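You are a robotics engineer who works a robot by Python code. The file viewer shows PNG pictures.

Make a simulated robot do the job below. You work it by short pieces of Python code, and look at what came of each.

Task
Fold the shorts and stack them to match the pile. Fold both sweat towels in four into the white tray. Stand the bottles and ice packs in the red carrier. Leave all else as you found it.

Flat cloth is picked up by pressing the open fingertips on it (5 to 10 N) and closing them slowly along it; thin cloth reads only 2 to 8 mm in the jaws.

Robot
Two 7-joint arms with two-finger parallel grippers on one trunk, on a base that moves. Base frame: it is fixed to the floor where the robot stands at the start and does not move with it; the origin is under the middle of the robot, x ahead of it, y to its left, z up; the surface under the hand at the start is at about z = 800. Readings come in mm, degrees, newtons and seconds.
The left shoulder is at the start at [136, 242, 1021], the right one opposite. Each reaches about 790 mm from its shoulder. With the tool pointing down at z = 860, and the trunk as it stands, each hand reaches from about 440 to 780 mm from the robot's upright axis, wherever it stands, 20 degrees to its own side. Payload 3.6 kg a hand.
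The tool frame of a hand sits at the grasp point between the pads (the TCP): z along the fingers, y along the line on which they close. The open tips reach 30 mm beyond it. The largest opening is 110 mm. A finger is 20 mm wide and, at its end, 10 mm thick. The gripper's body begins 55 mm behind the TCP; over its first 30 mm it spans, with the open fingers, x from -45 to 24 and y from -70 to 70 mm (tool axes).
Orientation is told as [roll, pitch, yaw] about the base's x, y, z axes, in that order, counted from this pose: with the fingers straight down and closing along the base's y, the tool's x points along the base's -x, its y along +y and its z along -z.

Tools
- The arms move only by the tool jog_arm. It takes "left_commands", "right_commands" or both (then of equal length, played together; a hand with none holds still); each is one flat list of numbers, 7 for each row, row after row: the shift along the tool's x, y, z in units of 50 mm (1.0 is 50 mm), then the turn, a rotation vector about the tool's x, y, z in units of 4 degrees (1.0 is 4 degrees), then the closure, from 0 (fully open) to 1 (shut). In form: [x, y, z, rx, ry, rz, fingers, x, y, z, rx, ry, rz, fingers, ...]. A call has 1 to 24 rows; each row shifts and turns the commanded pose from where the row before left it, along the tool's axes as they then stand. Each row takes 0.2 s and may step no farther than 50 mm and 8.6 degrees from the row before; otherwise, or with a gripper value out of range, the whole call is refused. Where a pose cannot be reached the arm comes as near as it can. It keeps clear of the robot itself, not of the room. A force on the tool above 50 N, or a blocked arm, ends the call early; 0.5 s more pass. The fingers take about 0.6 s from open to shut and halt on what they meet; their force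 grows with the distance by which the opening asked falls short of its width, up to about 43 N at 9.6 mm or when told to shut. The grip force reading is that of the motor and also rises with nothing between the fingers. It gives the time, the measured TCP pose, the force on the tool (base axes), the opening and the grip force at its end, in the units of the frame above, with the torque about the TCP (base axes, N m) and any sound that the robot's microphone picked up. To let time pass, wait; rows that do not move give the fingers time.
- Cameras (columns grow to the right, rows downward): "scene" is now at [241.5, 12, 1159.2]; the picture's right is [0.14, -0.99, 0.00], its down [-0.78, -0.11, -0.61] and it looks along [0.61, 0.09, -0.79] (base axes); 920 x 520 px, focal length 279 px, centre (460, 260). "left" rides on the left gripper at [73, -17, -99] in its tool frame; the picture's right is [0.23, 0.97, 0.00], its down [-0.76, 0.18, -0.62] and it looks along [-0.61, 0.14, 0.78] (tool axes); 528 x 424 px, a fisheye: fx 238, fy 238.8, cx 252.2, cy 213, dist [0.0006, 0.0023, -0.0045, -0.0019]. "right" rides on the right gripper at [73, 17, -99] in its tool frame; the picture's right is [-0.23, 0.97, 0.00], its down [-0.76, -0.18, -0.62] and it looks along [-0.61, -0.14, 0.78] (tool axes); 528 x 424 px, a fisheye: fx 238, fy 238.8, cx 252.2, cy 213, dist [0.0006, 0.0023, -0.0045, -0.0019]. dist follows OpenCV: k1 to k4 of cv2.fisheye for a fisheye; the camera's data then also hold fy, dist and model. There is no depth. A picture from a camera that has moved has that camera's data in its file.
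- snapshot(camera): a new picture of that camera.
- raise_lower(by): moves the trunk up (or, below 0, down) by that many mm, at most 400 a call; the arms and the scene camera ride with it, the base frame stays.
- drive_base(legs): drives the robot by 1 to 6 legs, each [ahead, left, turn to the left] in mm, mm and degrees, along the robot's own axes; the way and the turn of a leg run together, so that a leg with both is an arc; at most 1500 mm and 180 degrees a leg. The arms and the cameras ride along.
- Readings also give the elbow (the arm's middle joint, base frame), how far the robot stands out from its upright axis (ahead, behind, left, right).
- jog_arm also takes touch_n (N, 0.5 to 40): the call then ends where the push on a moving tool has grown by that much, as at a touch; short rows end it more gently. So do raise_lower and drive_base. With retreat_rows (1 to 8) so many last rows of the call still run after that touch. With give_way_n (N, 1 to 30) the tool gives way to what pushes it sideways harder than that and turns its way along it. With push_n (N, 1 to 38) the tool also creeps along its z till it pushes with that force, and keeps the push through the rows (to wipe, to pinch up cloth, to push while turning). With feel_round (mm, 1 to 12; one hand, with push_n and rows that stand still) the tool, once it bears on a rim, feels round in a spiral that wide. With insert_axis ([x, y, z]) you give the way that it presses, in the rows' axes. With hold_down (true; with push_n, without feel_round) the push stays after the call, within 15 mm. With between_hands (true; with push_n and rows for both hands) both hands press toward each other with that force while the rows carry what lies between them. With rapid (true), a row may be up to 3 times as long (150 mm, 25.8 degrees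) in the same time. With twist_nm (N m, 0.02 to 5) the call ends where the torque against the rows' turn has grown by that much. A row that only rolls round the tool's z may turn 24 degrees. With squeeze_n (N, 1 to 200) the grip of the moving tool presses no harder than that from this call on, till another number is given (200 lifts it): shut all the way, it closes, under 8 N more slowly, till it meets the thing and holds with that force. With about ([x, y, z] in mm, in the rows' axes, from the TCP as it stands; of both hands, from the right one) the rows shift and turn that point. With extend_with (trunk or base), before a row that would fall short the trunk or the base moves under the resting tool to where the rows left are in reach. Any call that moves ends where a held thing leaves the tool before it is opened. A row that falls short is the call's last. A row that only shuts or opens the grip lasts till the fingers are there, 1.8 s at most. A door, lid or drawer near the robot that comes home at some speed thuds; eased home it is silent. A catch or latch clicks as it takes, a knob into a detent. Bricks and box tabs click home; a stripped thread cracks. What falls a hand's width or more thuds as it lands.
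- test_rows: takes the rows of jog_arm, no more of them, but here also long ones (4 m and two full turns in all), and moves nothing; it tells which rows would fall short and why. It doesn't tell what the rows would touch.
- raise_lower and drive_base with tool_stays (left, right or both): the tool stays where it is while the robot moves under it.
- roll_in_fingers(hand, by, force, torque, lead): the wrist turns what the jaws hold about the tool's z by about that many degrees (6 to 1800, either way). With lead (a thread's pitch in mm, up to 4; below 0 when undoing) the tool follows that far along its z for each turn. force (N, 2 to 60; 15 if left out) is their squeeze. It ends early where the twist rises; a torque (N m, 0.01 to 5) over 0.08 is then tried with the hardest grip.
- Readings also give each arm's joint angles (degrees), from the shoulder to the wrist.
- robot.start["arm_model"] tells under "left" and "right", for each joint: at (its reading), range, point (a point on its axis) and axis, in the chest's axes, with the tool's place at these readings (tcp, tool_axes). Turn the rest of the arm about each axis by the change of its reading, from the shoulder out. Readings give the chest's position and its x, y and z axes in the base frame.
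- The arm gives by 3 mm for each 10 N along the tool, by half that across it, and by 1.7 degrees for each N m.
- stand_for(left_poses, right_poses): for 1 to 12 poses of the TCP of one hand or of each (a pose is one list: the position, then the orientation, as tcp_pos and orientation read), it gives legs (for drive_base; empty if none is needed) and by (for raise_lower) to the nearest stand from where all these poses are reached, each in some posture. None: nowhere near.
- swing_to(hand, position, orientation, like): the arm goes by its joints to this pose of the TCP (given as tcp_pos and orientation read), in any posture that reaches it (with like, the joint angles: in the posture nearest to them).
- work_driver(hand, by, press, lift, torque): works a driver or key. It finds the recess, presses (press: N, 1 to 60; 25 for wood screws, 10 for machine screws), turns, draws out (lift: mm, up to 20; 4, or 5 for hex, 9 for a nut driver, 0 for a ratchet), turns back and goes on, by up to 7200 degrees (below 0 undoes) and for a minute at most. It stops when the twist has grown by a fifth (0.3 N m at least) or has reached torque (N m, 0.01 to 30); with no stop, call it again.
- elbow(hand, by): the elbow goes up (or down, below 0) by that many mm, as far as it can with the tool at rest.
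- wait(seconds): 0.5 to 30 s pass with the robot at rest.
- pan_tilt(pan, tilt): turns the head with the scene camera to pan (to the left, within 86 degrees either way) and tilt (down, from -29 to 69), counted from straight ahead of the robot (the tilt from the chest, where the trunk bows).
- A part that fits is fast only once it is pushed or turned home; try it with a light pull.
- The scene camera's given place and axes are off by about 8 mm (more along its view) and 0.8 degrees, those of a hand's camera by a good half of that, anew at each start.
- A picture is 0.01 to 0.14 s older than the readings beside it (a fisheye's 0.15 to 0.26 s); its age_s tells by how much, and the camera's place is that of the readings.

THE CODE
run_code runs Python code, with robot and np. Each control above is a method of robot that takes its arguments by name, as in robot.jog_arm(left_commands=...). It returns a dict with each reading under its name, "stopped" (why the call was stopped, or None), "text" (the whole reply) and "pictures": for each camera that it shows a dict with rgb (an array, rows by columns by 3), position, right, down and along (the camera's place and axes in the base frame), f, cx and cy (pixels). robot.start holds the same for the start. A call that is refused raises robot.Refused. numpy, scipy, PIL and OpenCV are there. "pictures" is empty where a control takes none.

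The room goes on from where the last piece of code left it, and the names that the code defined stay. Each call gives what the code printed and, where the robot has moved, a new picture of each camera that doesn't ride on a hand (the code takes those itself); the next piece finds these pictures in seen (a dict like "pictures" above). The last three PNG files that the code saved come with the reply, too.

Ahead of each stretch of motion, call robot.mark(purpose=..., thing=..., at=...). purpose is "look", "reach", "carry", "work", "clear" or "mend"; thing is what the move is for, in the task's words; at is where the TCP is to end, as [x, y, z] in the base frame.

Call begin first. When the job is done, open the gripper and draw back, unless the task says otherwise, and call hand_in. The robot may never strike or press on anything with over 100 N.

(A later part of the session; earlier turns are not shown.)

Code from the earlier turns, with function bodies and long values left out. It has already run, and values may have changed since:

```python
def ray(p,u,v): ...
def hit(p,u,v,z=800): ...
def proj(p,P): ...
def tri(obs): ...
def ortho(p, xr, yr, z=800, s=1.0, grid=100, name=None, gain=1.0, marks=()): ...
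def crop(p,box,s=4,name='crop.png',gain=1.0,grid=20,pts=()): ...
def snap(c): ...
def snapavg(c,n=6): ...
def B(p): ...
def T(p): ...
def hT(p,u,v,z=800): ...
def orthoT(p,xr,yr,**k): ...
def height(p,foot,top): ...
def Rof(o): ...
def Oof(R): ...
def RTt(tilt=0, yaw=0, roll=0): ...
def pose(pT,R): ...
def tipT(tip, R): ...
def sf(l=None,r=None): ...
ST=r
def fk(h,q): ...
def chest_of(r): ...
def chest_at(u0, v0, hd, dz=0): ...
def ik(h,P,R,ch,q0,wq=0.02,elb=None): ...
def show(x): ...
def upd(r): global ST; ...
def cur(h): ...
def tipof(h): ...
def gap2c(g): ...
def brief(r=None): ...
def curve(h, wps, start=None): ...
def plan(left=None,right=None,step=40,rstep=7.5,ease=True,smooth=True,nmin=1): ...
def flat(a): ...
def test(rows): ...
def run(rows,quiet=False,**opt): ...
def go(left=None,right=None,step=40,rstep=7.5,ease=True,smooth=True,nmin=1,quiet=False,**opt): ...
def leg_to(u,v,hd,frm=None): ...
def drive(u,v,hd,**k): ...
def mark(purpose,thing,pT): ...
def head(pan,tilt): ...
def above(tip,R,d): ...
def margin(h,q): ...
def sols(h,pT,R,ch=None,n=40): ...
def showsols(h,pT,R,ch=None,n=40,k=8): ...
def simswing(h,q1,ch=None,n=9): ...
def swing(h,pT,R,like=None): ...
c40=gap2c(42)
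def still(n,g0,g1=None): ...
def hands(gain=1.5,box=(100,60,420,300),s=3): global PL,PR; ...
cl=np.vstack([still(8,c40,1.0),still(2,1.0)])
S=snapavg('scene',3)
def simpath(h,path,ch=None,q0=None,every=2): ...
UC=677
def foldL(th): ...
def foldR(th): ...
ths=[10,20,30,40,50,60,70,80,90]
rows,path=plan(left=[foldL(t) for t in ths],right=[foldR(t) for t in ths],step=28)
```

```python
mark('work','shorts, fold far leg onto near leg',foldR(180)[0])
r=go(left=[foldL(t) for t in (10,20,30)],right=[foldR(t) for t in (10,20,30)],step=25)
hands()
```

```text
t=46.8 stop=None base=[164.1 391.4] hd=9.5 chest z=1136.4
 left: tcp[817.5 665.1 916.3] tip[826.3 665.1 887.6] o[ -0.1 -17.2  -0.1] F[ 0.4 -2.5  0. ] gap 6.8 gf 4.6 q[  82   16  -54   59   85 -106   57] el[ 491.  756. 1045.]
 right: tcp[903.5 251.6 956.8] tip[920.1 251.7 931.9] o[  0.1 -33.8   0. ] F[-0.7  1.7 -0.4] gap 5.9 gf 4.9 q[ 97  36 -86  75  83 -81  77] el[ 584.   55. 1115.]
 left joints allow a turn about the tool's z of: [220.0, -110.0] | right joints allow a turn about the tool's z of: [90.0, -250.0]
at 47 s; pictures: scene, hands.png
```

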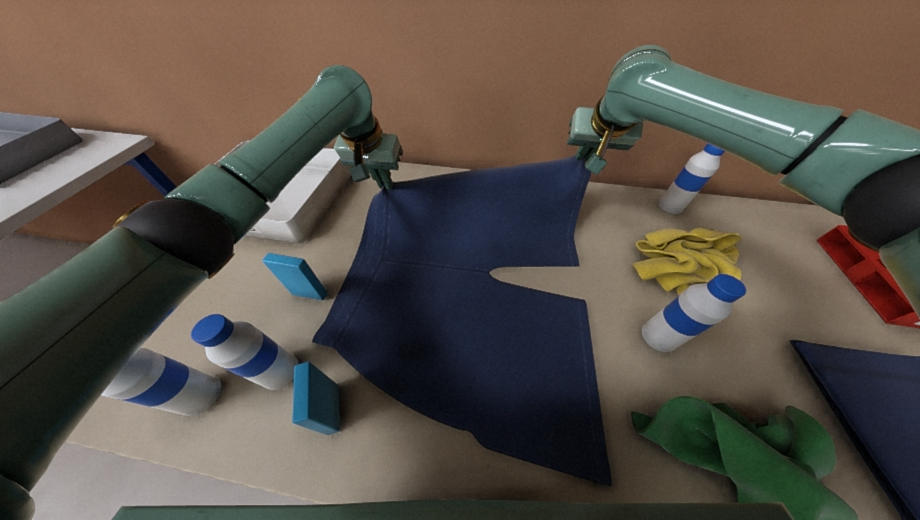

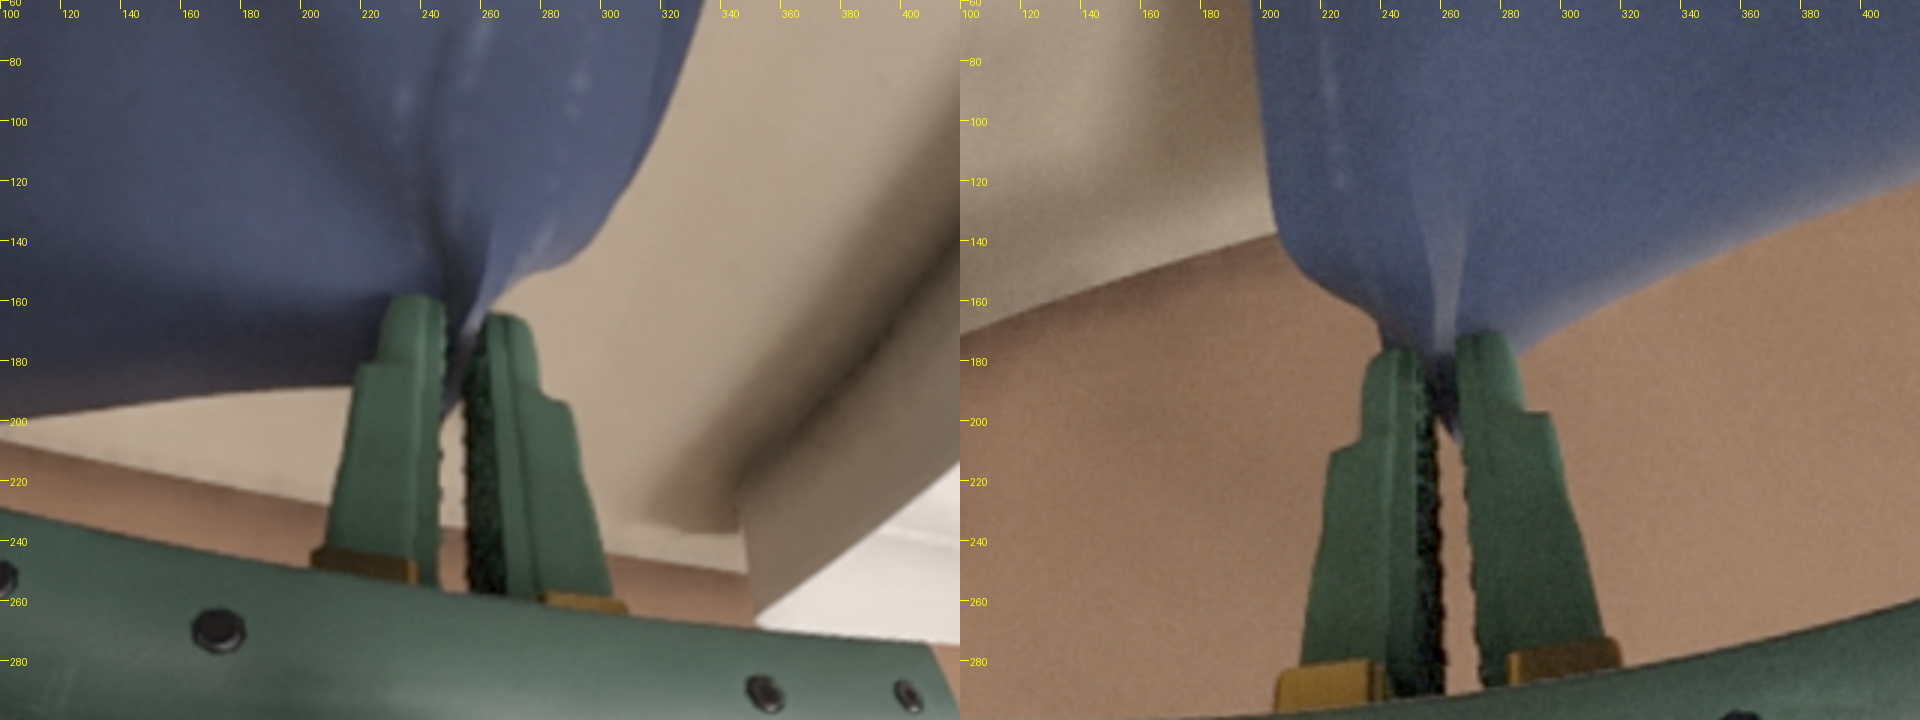

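```python
UC=680
def foldL(th):
    t=np.radians(th);s=th/180
    tip=np.array([UC+(164 if th<90 else 174)*np.cos(t),662+4*s,813+8*s+150*np.sin(t)]);R=RTt(np.interp(th,[0,90,180],[18,15,-20]));return (tipT(tip,R),R,1.0)
def foldR(th):
    t=np.radians(th);s=th/180
    tip=np.array([UC+(270 if th<90 else 287)*np.cos(t),255+4*s,799+20*s+262*np.sin(t)]);R=RTt(np.interp(th,[0,90,180],[30,42,48]));return (tipT(tip,R),R,1.0)
ths=(40,50,60,70,80,90)
r=go(left=[foldL(t) for t in ths],right=[foldR(t) for t in ths],step=28)
hands(box=(0,0,528,424),s=1.8)
```

```text
t=50.8 stop=None base=[164.1 391.3] hd=9.5 chest z=1137.4
 left: tcp[672.4 663.2 996.9] tip[680.1 663.2 967.9] o[  0.1 -14.8   0.1] F[ 0.5 -1.1 -0.7] gap 6.8 gf 5.1 q[  86   38  -61  104  116 -128   94] el[ 435.  858. 1079.]
 right: tcp[ 660.6  257.1 1092.8] tip[ 680.8  257.  1070.6] o[ -0.2 -42.2  -0. ] F[-0.1  0.6 -0.2] gap 5.6 gf 4.5 q[ 123   54  -90  137  108 -116  129] el[ 521.  -31. 1211.]
 left joints allow a turn about the tool's z of: [280.0, -80.0] | right joints allow a turn about the tool's z of: [40.0, -320.0]
at 51 s; pictures: scene, hands.png
```

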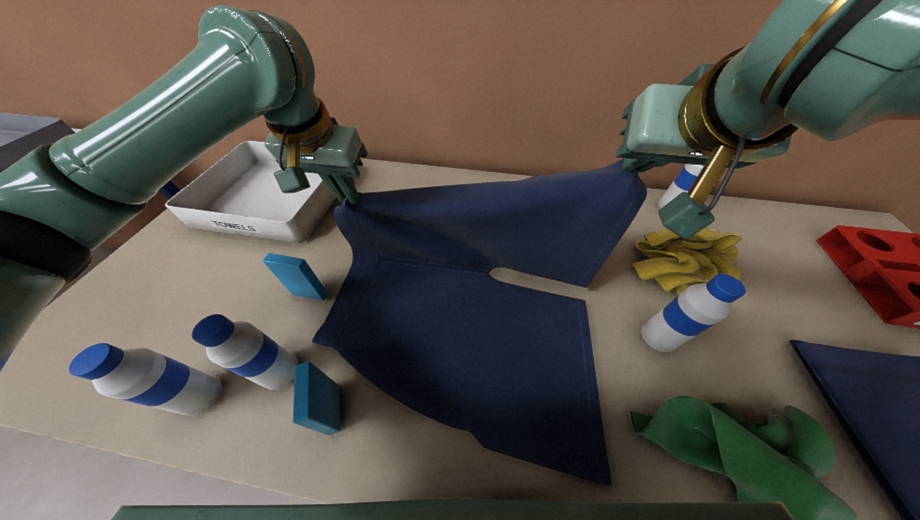

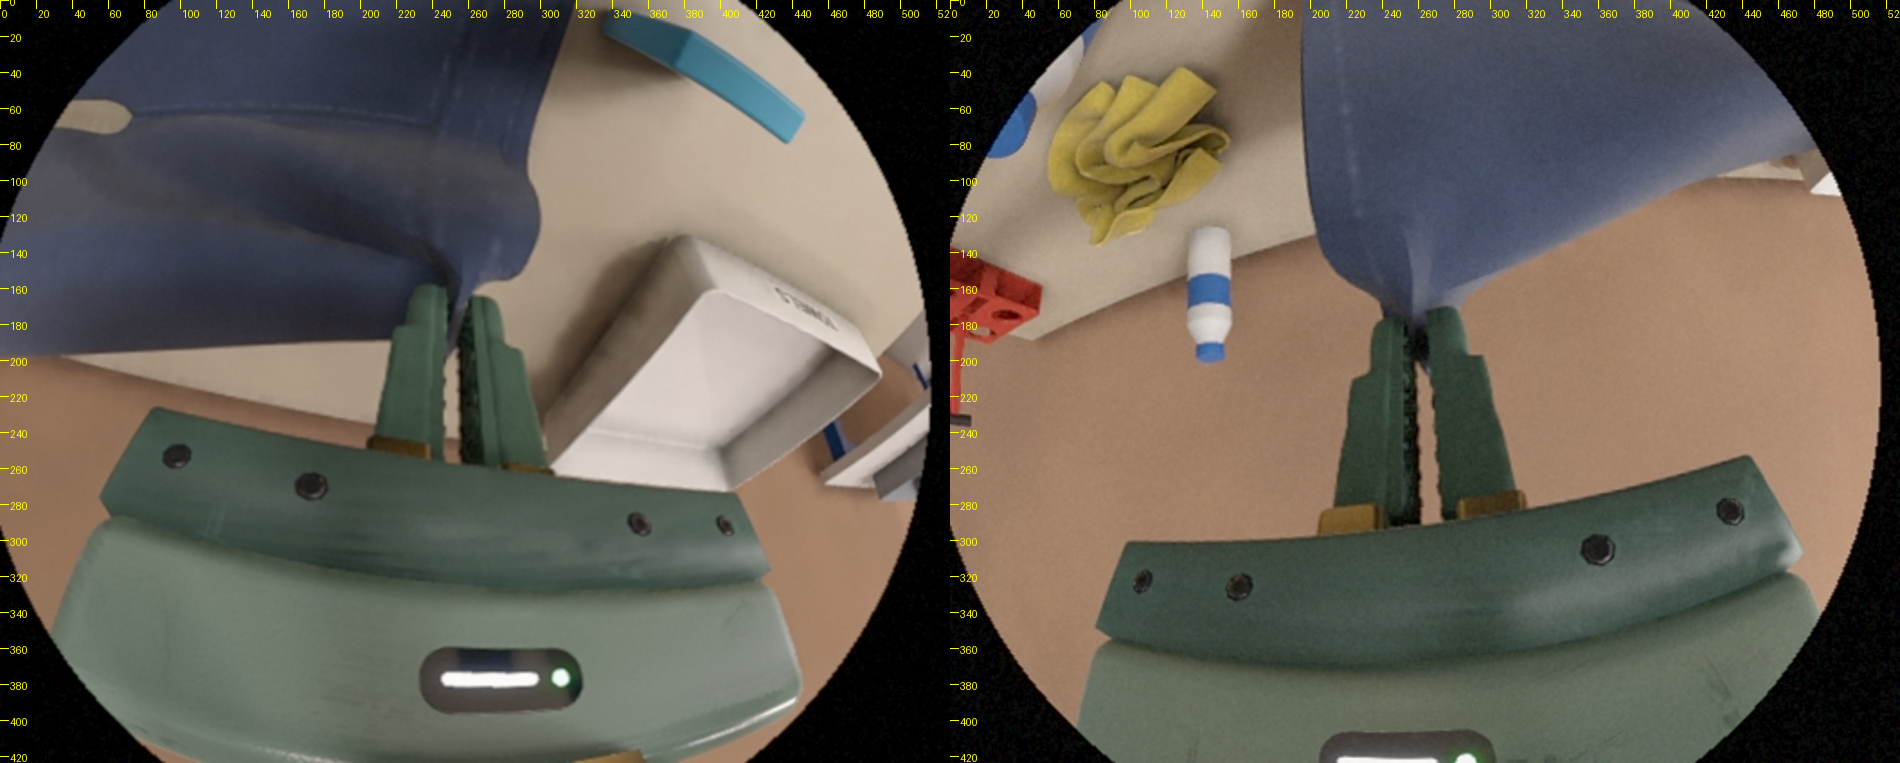

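```python
chb=chest_at(-50,430,-3)
ths=(100,110,120,130,140,150,160,170,180)
rows,path=plan(left=[foldL(t) for t in ths],right=[foldR(t) for t in ths],step=28)
q={}
for h in ('left','right'):
    q[h]=np.array(ST[h+'_joint angles'])
    for s in np.linspace(0,1,6):
        ch=chest_at(164+(-50-164)*s,391+39*s,9.5-12.5*s);p,R=cur(h)
        q[h],e,a,pts=ik(h,B(p),R,ch,q[h],wq=0.05)
    print(h,q[h].round(),e,pts[3].round())
    simpath(h,path,chb,q[h],every=3)
S=snapavg('scene',3);S6=S
orthoT(S,(250,1050),(100,900),s=1.2,name='o1.png',gain=1.5,z=803,grid=50)
```

```text
left [  93.   23.  -55.   49.   95. -115.   60.] 0.04383593454475556 [ 357.  745. 1106.]
   left 0 [665. 664. 997.] [  92.   24.  -55.   52.   97. -118.   62.] e 0.0 elb [ 355.  751. 1103.]
   left 3 [620. 664. 990.] [  90.   30.  -58.   64.  110. -128.   75.] e 0.0 elb [ 343.  781. 1095.]
   left 6 [580. 665. 971.] [  89.   35.  -62.   72.  122. -133.   84.] e 0.0 elb [ 332.  804. 1089.]
   left 9 [546. 665. 942.] [  87.   38.  -66.   77.  128. -134.   89.] e 0.0 elb [ 323.  818. 1080.]
   left 12 [523. 666. 903.] [  84.   38.  -68.   76.  131. -134.   89.] e 0.0 elb [ 318.  819. 1063.]
   left 15 [516. 666. 857.] [  80.   34.  -69.   68.  132. -135.   85.] e 0.0 elb [ 322.  801. 1043.]
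   left 16 [516. 666. 849.] [  79.   33.  -70.   66.  132. -135.   84.] e 0.0 elb [ 323.  796. 1040.]
right [108.  23. -82.  73.  87. -87.  74.] 0.02865987913183437 [ 321.   70. 1172.]
   right 0 [ 647.  257. 1093.] [108.  25. -82.  77.  87. -89.  78.] e 0.0 elb [ 317.   59. 1173.]
   right 3 [ 568.  257. 1081.] [110.  35. -85. 102.  88. -95.  95.] e 0.0 elb [ 292.   11. 1175.]
   right 6 [ 495.  258. 1049.] [ 109.   41.  -89.  122.   86. -100.  110.] e 0.0 elb [ 272.  -17. 1168.]
   right 9 [433. 258. 998.] [ 105.   44.  -94.  136.   78. -106.  125.] e 0.0 elb [ 264.  -29. 1145.]
   right 12 [390. 259. 930.] [  96.   43. -102.  142.   65. -111.  136.] e 4.3 elb [ 266.  -25. 1102.]
   right 15 [371. 259. 853.] [  85.   42. -112.  139.   45. -110.  140.] e 0.0 elb [ 257.  -21. 1051.]
   right 16 [371. 259. 839.] [  83.   41. -114.  138.   42. -109.  141.] e 0.0 elb [ 256.  -19. 1044.]
at 53 s; pictures: o1.png
```

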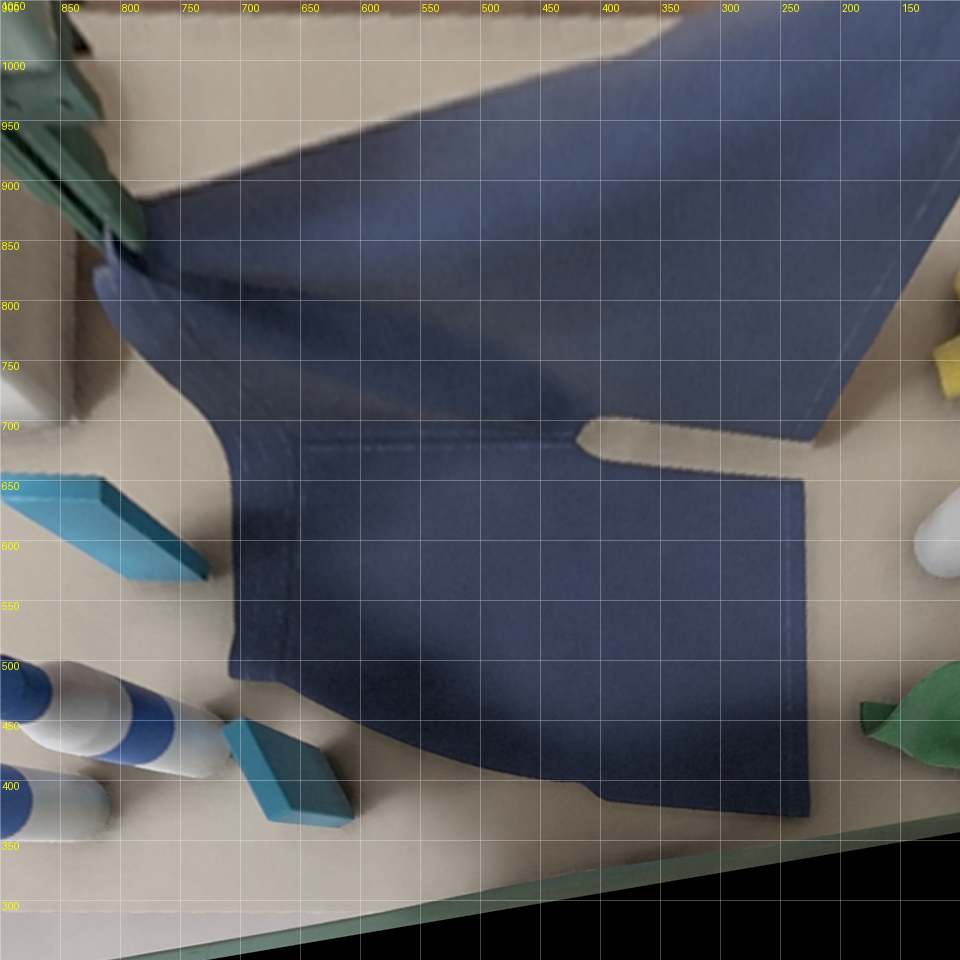

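```python
mark('work','shorts, fold far leg onto near leg',foldR(180)[0])
drive(-75,440,-8,tool_stays='both')
rows,path=plan(left=[foldL(t) for t in ths],right=[foldR(t) for t in ths],step=28)
print(test(rows));simpath('left',path,every=4);simpath('right',path,every=4)
```

```text
t=58.6 stop=None base=[-75.  438.5] hd=-7.5 chest z=1135.5
 left: tcp[670.6 665.1 997.2] tip[678.2 665.3 968.2] o[  0.3 -14.7   0.5] F[-0.  -1.6 -0.2] gap 6.8 gf 5.5 q[  94   24  -52   43   91 -114   57] el[ 350.  732. 1111.]
 right: tcp[ 659.5  259.1 1092.6] tip[ 679.6  259.3 1070.3] o[  0.1 -42.    0.2] F[-0.1  0.9 -0.8] gap 5.6 gf 4.8 q[107  10 -77  52  85 -82  60] el[ 285.  123. 1167.]
every row is in reach
   left 0 [664. 665. 997.] [  93.   25.  -52.   45.   93. -117.   59.] e 0.0 elb [ 349.  737. 1108.]
   left 4 [606. 665. 985.] [  89.   33.  -55.   62.  112. -131.   77.] e 0.0 elb [ 334.  778. 1091.]
   left 8 [556. 665. 953.] [  87.   38.  -61.   71.  125. -136.   87.] e 0.0 elb [ 321.  805. 1079.]
   left 12 [523. 666. 903.] [  82.   39.  -64.   72.  131. -137.   89.] e 0.0 elb [ 314.  810. 1060.]
   left 16 [516. 666. 849.] [  78.   34.  -65.   61.  131. -137.   84.] e 0.0 elb [ 318.  786. 1037.]
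   right 0 [ 646.  258. 1092.] [106.  13. -78.  59.  85. -84.  64.] e 0.0 elb [ 281.  106. 1165.]
   right 4 [ 542.  258. 1073.] [106.  29. -82.  97.  85. -93.  89.] e 0.0 elb [ 247.   24. 1158.]
   right 8 [ 451.  258. 1016.] [102.  38. -87. 122.  79. -99. 109.] e 0.0 elb [ 220.  -15. 1135.]
   right 12 [390. 259. 930.] [  91.   41.  -95.  134.   61. -103.  122.] e 0.0 elb [ 204.  -26. 1082.]
   right 16 [371. 259. 839.] [  79.   40. -104.  130.   40.  -98.  125.] e 0.0 elb [ 190.  -21. 1028.]
at 59 s; pictures: scene
```

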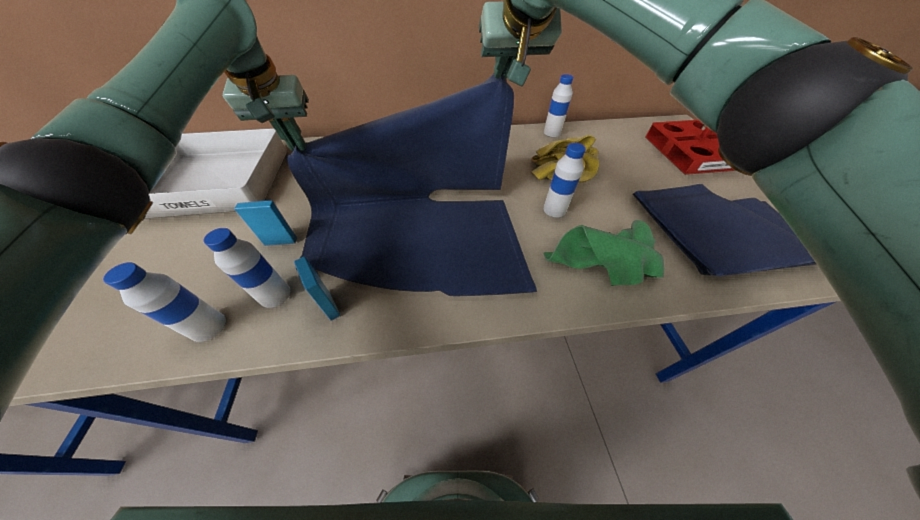

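```python
def foldL(th):
    t=np.radians(th);s=th/180
    tip=np.array([UC+175*np.cos(t),662+6*s,813+16*s+146*np.sin(t)]);R=RTt(np.interp(th,[90,180],[15,-3]),0,np.interp(th,[90,180],[0,16]));return (tipT(tip,R),R,1.0)
def foldR(th):
    t=np.radians(th);s=th/180
    tip=np.array([UC+287*np.cos(t),255+4*s,799+20*s+258*np.sin(t)]);R=RTt(np.interp(th,[90,180],[42,52]));return (tipT(tip,R),R,1.0)
ths=(100,110,120,130,140,150,160,170)
rows,path=plan(left=[foldL(t) for t in ths+(180,)],right=[foldR(t) for t in ths+(180,)],step=26)
tx=test(rows);print(tx);simpath('left',path,every=4)
if 'short' not in tx:
    r=go(left=[foldL(t) for t in ths],right=[foldR(t) for t in ths],step=26)
    hands(box=(0,0,528,424),s=1.8)
    S=snapavg('scene',3);crop(S,(240,130,620,380),s=4,name='c1.png',gain=1.6)
```

```text
every row is in reach
   left 0 [664. 665. 997.] [  93.   25.  -52.   46.   93. -116.   59.] e 0.0 elb [ 348.  739. 1106.]
   left 4 [607. 664. 987.] [  89.   34.  -57.   68.  106. -129.   79.] e 0.0 elb [ 331.  784. 1087.]
   left 8 [557. 662. 961.] [  87.   40.  -63.   81.  115. -134.   92.] e 0.0 elb [ 317.  813. 1080.]
   left 12 [521. 661. 918.] [  84.   42.  -68.   88.  118. -135.   98.] e 0.0 elb [ 308.  823. 1066.]
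   left 16 [507. 660. 865.] [  79.   40.  -71.   85.  114. -135.   98.] e 0.0 elb [ 308.  811. 1043.]
   left 17 [507. 660. 858.] [  78.   39.  -71.   84.  114. -134.   98.] e 0.0 elb [ 308.  808. 1039.]
t=62.7 stop=None base=[-75.  438.5] hd=-7.5 chest z=1135.8
 left: tcp[507.8 659.6 882.8] tip[507.3 667.  853.7] o[14.2  1.   0.2] F[-0.5 -2.1 -0.3] gap 6.8 gf 5.8 q[  80   41  -70   88  116 -136  100] el[ 306.  818. 1051.]
 right: tcp[374.1 258.5 881.4] tip[397.3 258.5 862.4] o[  0.1 -50.8  -0.1] F[ 0.1  2.1 -0.2] gap 5.9 gf 4.7 q[  82   41 -100  134   44 -103  126] el[ 192.  -26. 1043.]
 left joints allow a turn about the tool's z of: [280.0, -80.0] | right joints allow a turn about the tool's z of: [130.0, -330.0]
at 63 s; pictures: scene, hands.png, c1.png
```

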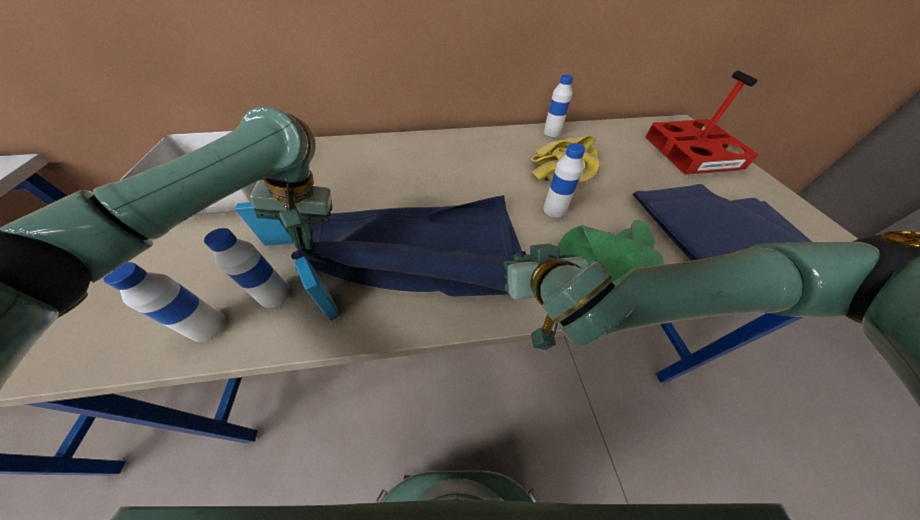

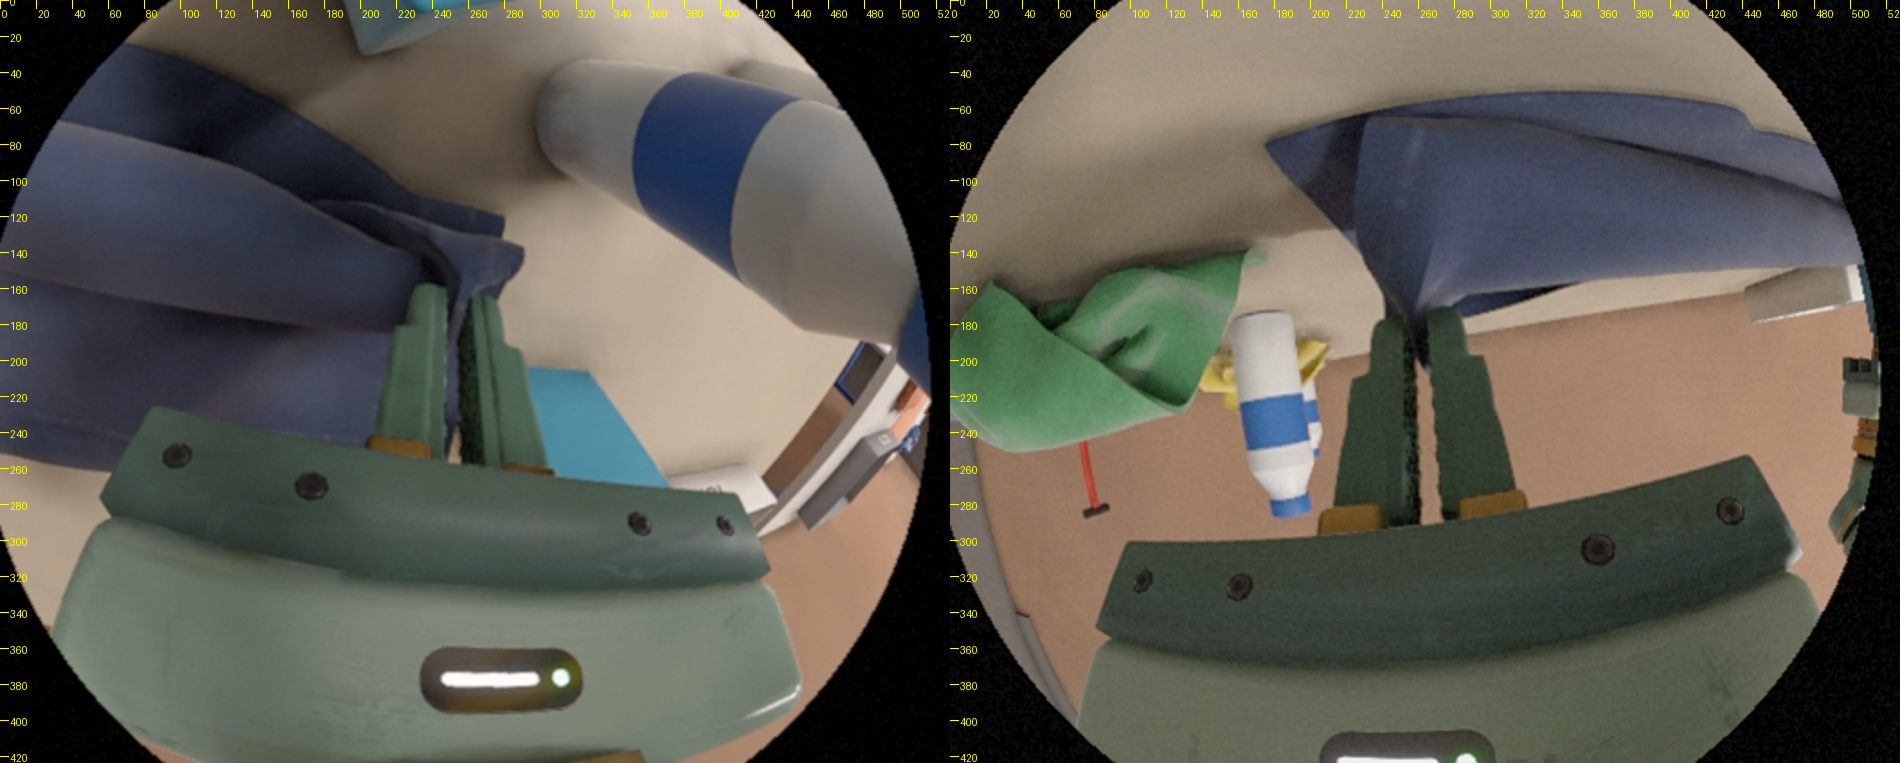

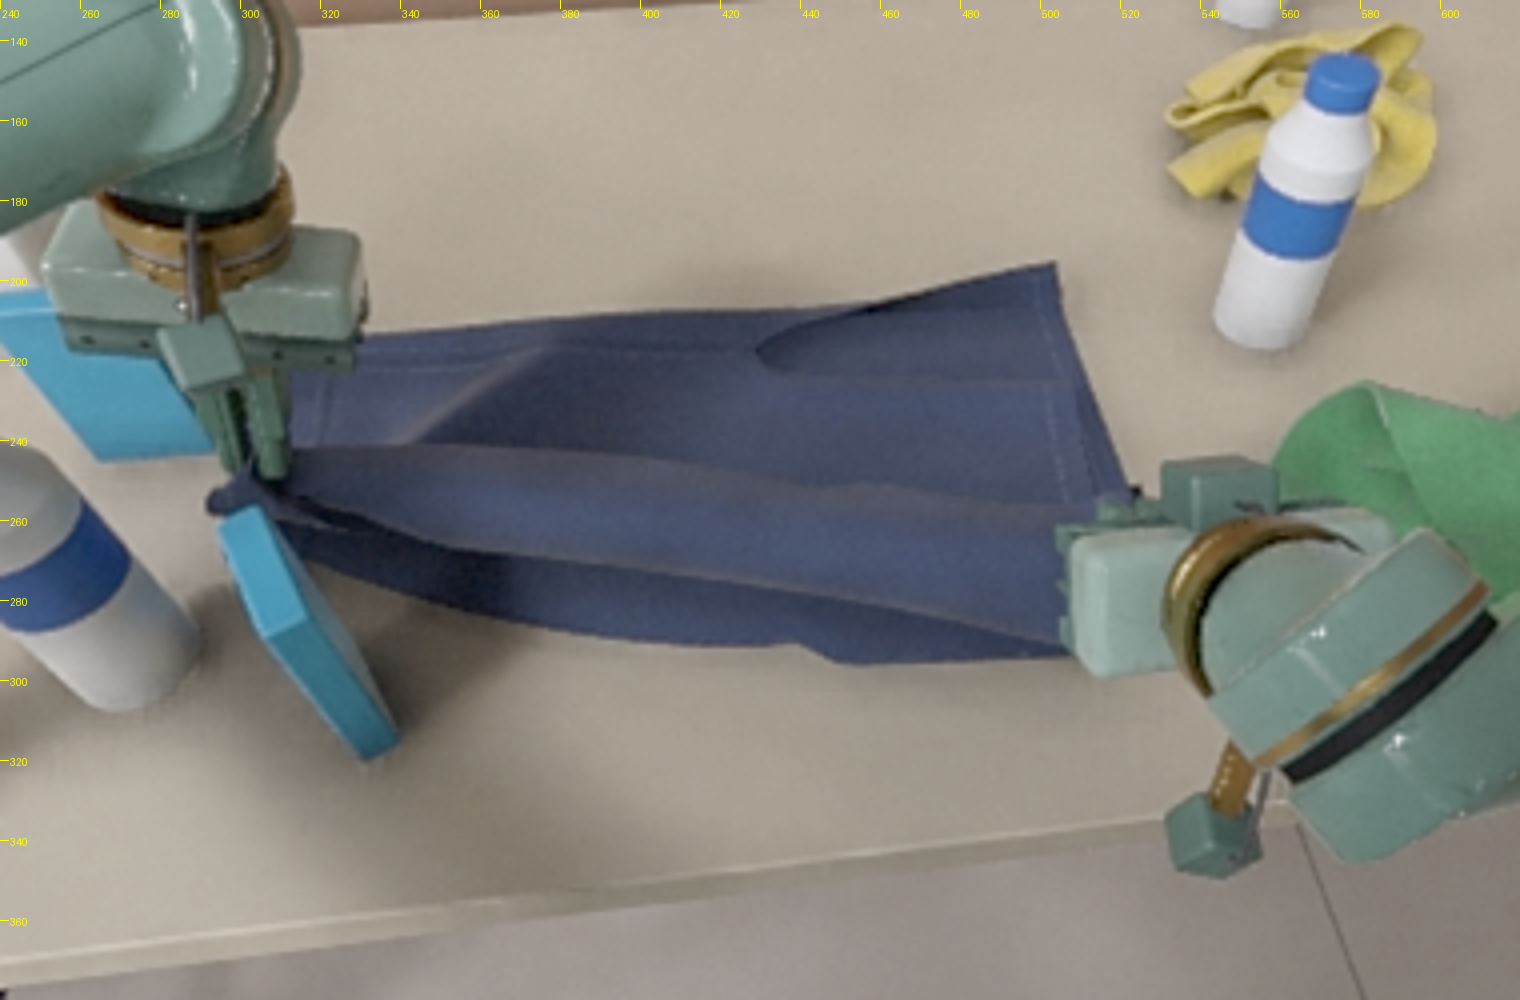

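```python
orthoT(S,(300,800),(150,800),s=2,name='o1.png',gain=1.7,z=806,grid=50)
print(hT(S,504,195.5,803),hT(S,508,225,808),hT(S,429,217.5,810))
```

```text
[665.6 223.7 803. ] [553.4 241.  808. ] [601.3 423.1 810. ]
at 63 s; pictures: o1.png
```

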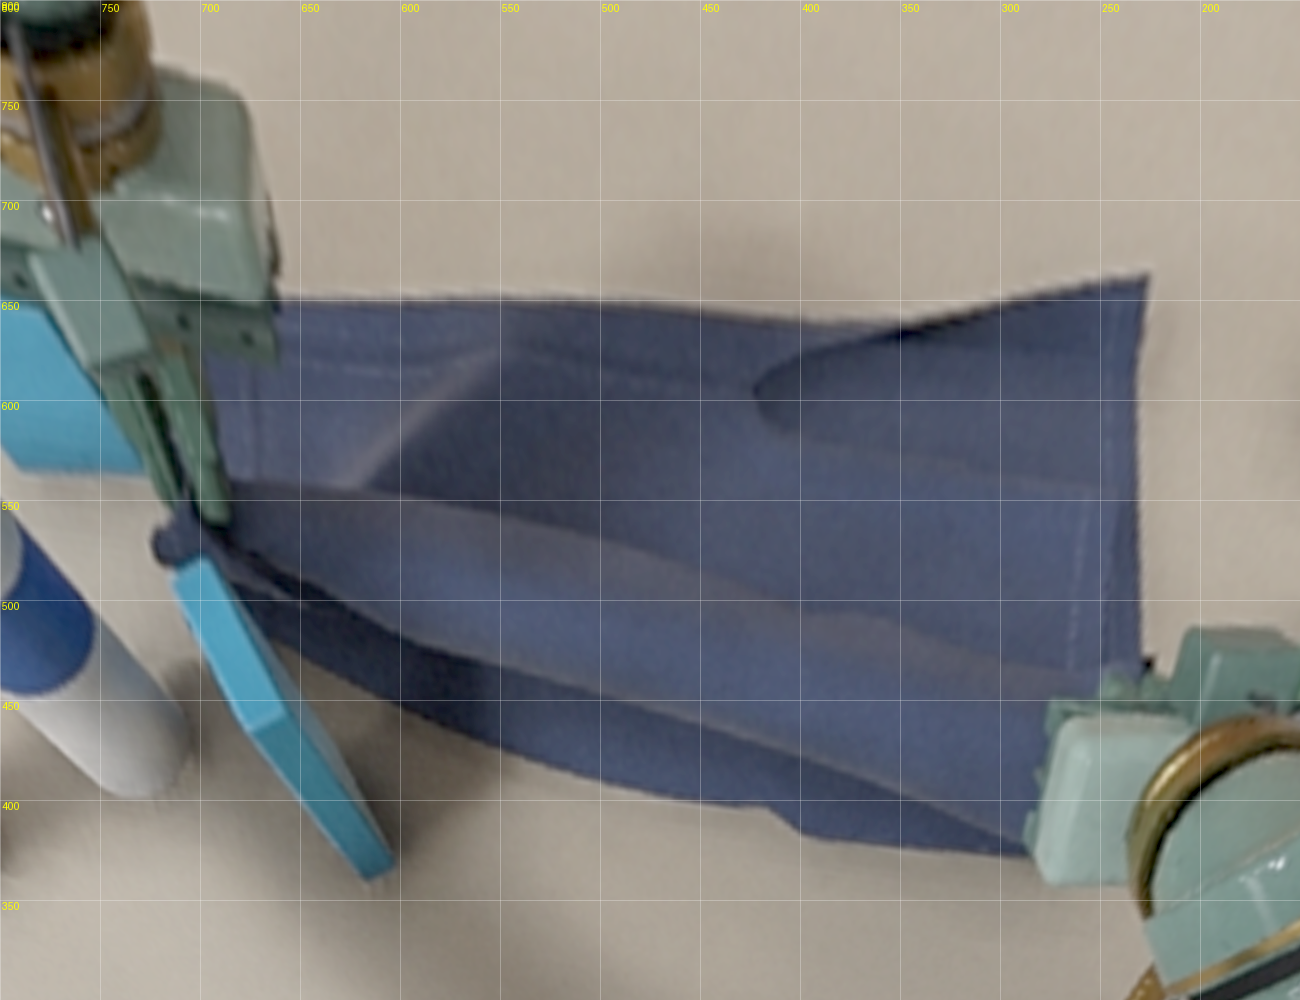

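```python
def W(tip,R,g=None): return (tipT(tip,R),R,g)
L=[W([530,666,915],RTt(3,0,12)),W([580,665,975],RTt(9,0,8)),W([640,664,995],RTt(14,0,4)),W([688,664,968],RTt(17,0,3))]
Rr=[W([435,258,960],RTt(52)),W([520,258,1050],RTt(52)),W([620,257,1088],RTt(50)),W([695,257,1058],RTt(48))]
rows,path=plan(left=L,right=Rr,step=30);tx=test(rows);print(tx)
if 'short' not in tx:
    mark('mend','shorts, bring the fold back to the centre seam',Rr[-1][0])
    run(rows)
    S=snapavg('scene',3);orthoT(S,(300,800),(150,800),s=1.6,name='o1.png',gain=1.7,z=804,grid=50)
    hands(box=(0,0,528,424),s=1.8)
```

```text
every row is in reach
t=66.5 stop=None base=[-75.  438.5] hd=-7.5 chest z=1135.0
 left: tcp[679.6 662.6 996.6] tip[688.4 664.2 968. ] o[  3.1 -17.   -0.3] F[ 0.1 -1.6  0.2] gap 6.5 gf 3.9 q[  94   23  -54   42   87 -112   56] el[ 352.  727. 1111.]
 right: tcp[ 672.1  256.8 1078.8] tip[ 694.5  257.  1058.8] o[  0.2 -48.2   0.1] F[-0.6  0.8 -0.6] gap 5.6 gf 4.8 q[104  12 -77  56  76 -74  61] el[ 284.  112. 1149.]
 left joints allow a turn about the tool's z of: [220.0, -110.0] | right joints allow a turn about the tool's z of: [110.0, -230.0]
at 67 s; pictures: scene, o1.png, hands.png
```

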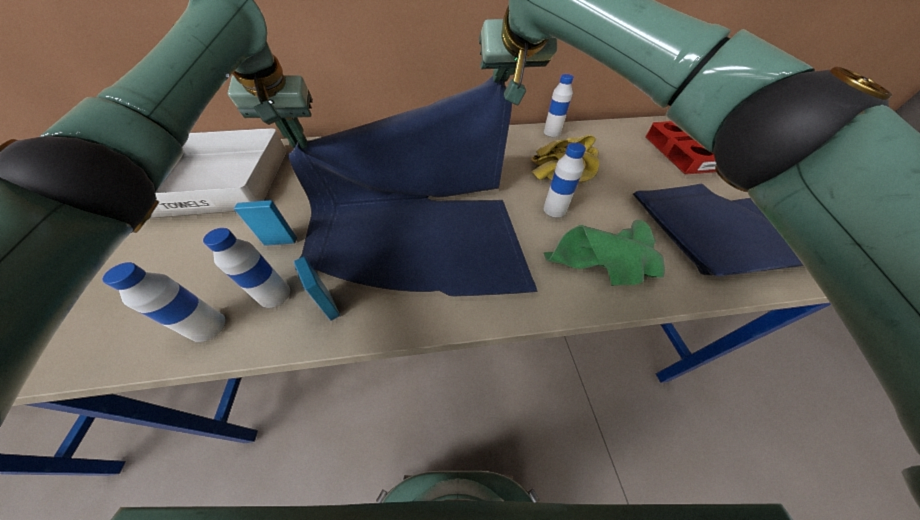

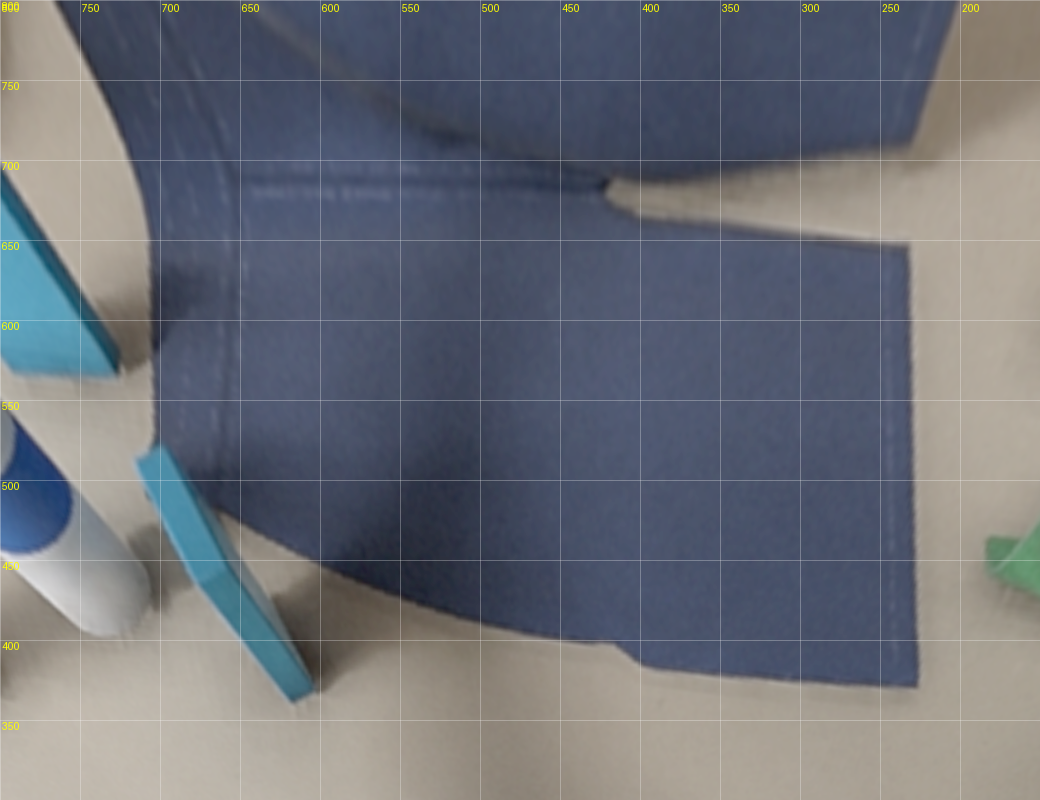

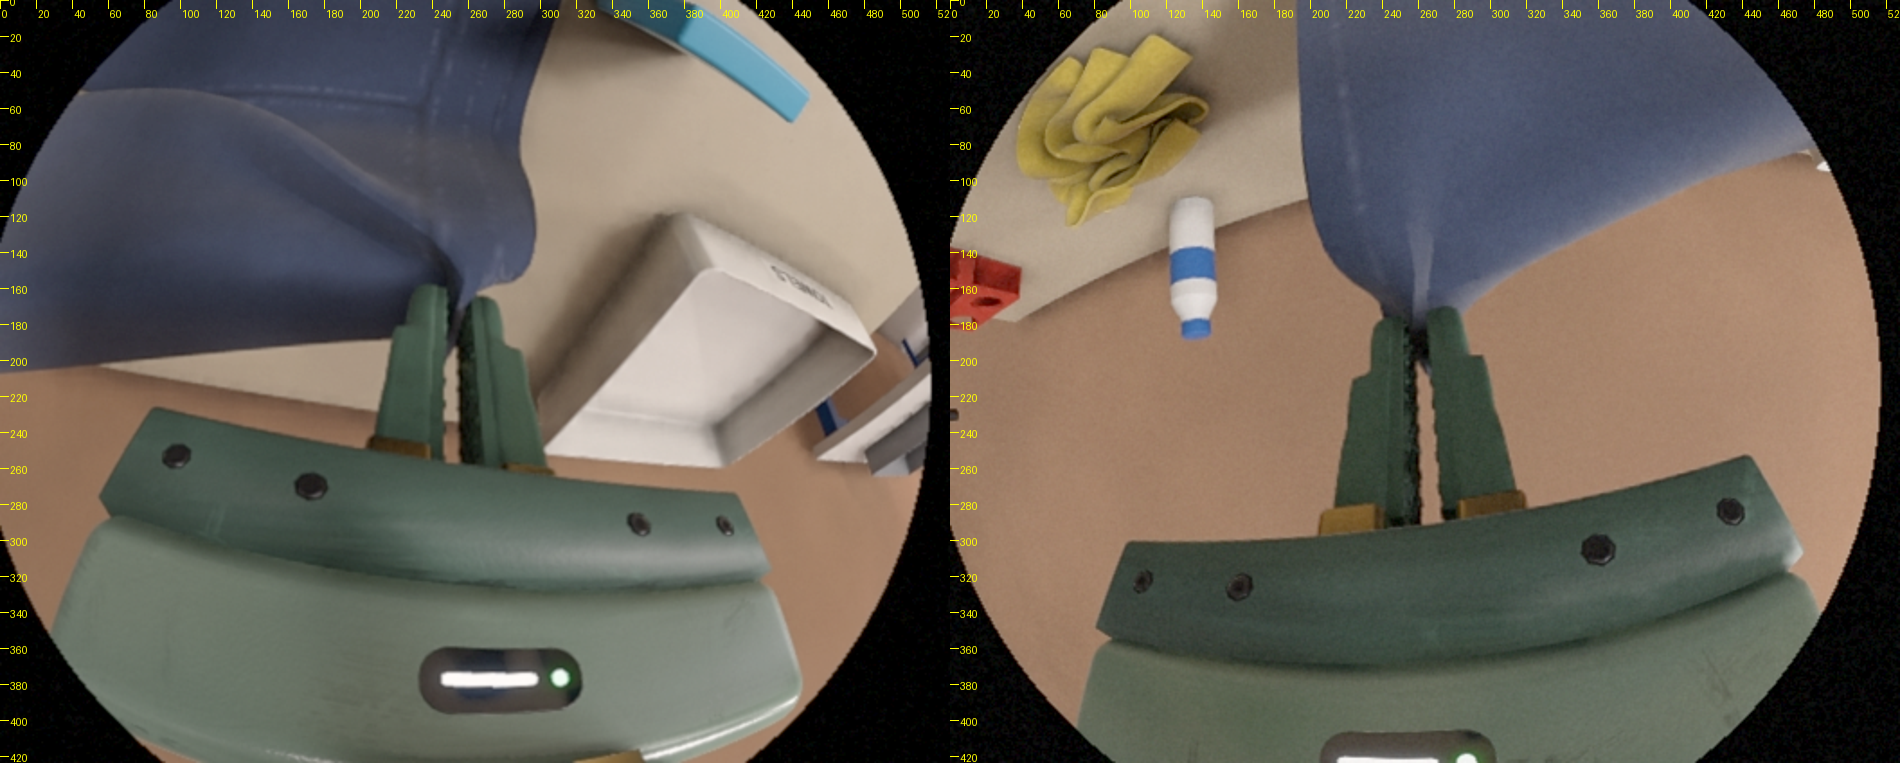

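```python
L=[W([668,664,948],RTt(20,0,5)),W([632,665,922],RTt(22,0,9)),W([595,666,892],RTt(22,0,13)),W([568,667,864],RTt(20,0,16))]
Rr=[W([662,258,1030],RTt(56)),W([598,259,990],RTt(63)),W([532,260,934],RTt(68)),W([482,260,875],RTt(69))]
rows,path=plan(left=L,right=Rr,step=24);tx=test(rows);print(tx);simpath('left',path,every=4)
if 'short' not in tx:
    mark('work','shorts, fold far leg onto near leg',Rr[-1][0])
    run(rows)
    S=snapavg('scene',3);orthoT(S,(300,800),(150,800),s=1.6,name='o1.png',gain=1.7,z=806,grid=50)
    hands(box=(0,0,528,424),s=1.8)
```

```text
every row is in reach
   left 0 [674. 662. 991.] [  92.   25.  -54.   47.   87. -112.   58.] e 0.0 elb [ 349.  735. 1102.]
   left 4 [632. 661. 958.] [  83.   34.  -57.   72.   87. -115.   74.] e 0.0 elb [ 327.  785. 1062.]
   left 8 [593. 659. 927.] [  79.   39.  -60.   85.   86. -119.   85.] e 0.0 elb [ 310.  808. 1044.]
   left 12 [562. 659. 895.] [  75.   40.  -63.   91.   87. -122.   93.] e 0.0 elb [ 301.  817. 1031.]
   left 13 [558. 659. 891.] [  75.   41.  -64.   92.   87. -123.   94.] e 0.0 elb [ 300.  817. 1030.]
t=72.9 stop=None base=[-75.  438.5] hd=-7.5 chest z=1135.7
 left: tcp[558.3 658.1 890.8] tip[568.1 666.3 863.7] o[ 15.7 -20.    0.3] F[ 0.2 -1.6 -0.3] gap 4.7 gf 43.0 q[  73   40  -61   92   86 -124   94] el[ 298.  816. 1024.]
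 right: tcp[453.6 260.8 886.4] tip[481.6 260.7 875.6] o[ -0.6 -68.8   0.4] F[ 0.4  1.  -0.4] gap 3.4 gf 43.4 q[ 72  38 -92 120  16 -90 117] el[ 185.   -9. 1000.]
 left joints allow a turn about the tool's z of: [260.0, -80.0] | right joints allow a turn about the tool's z of: [140.0, -340.0]
at 73 s; pictures: scene, o1.png, hands.png
```

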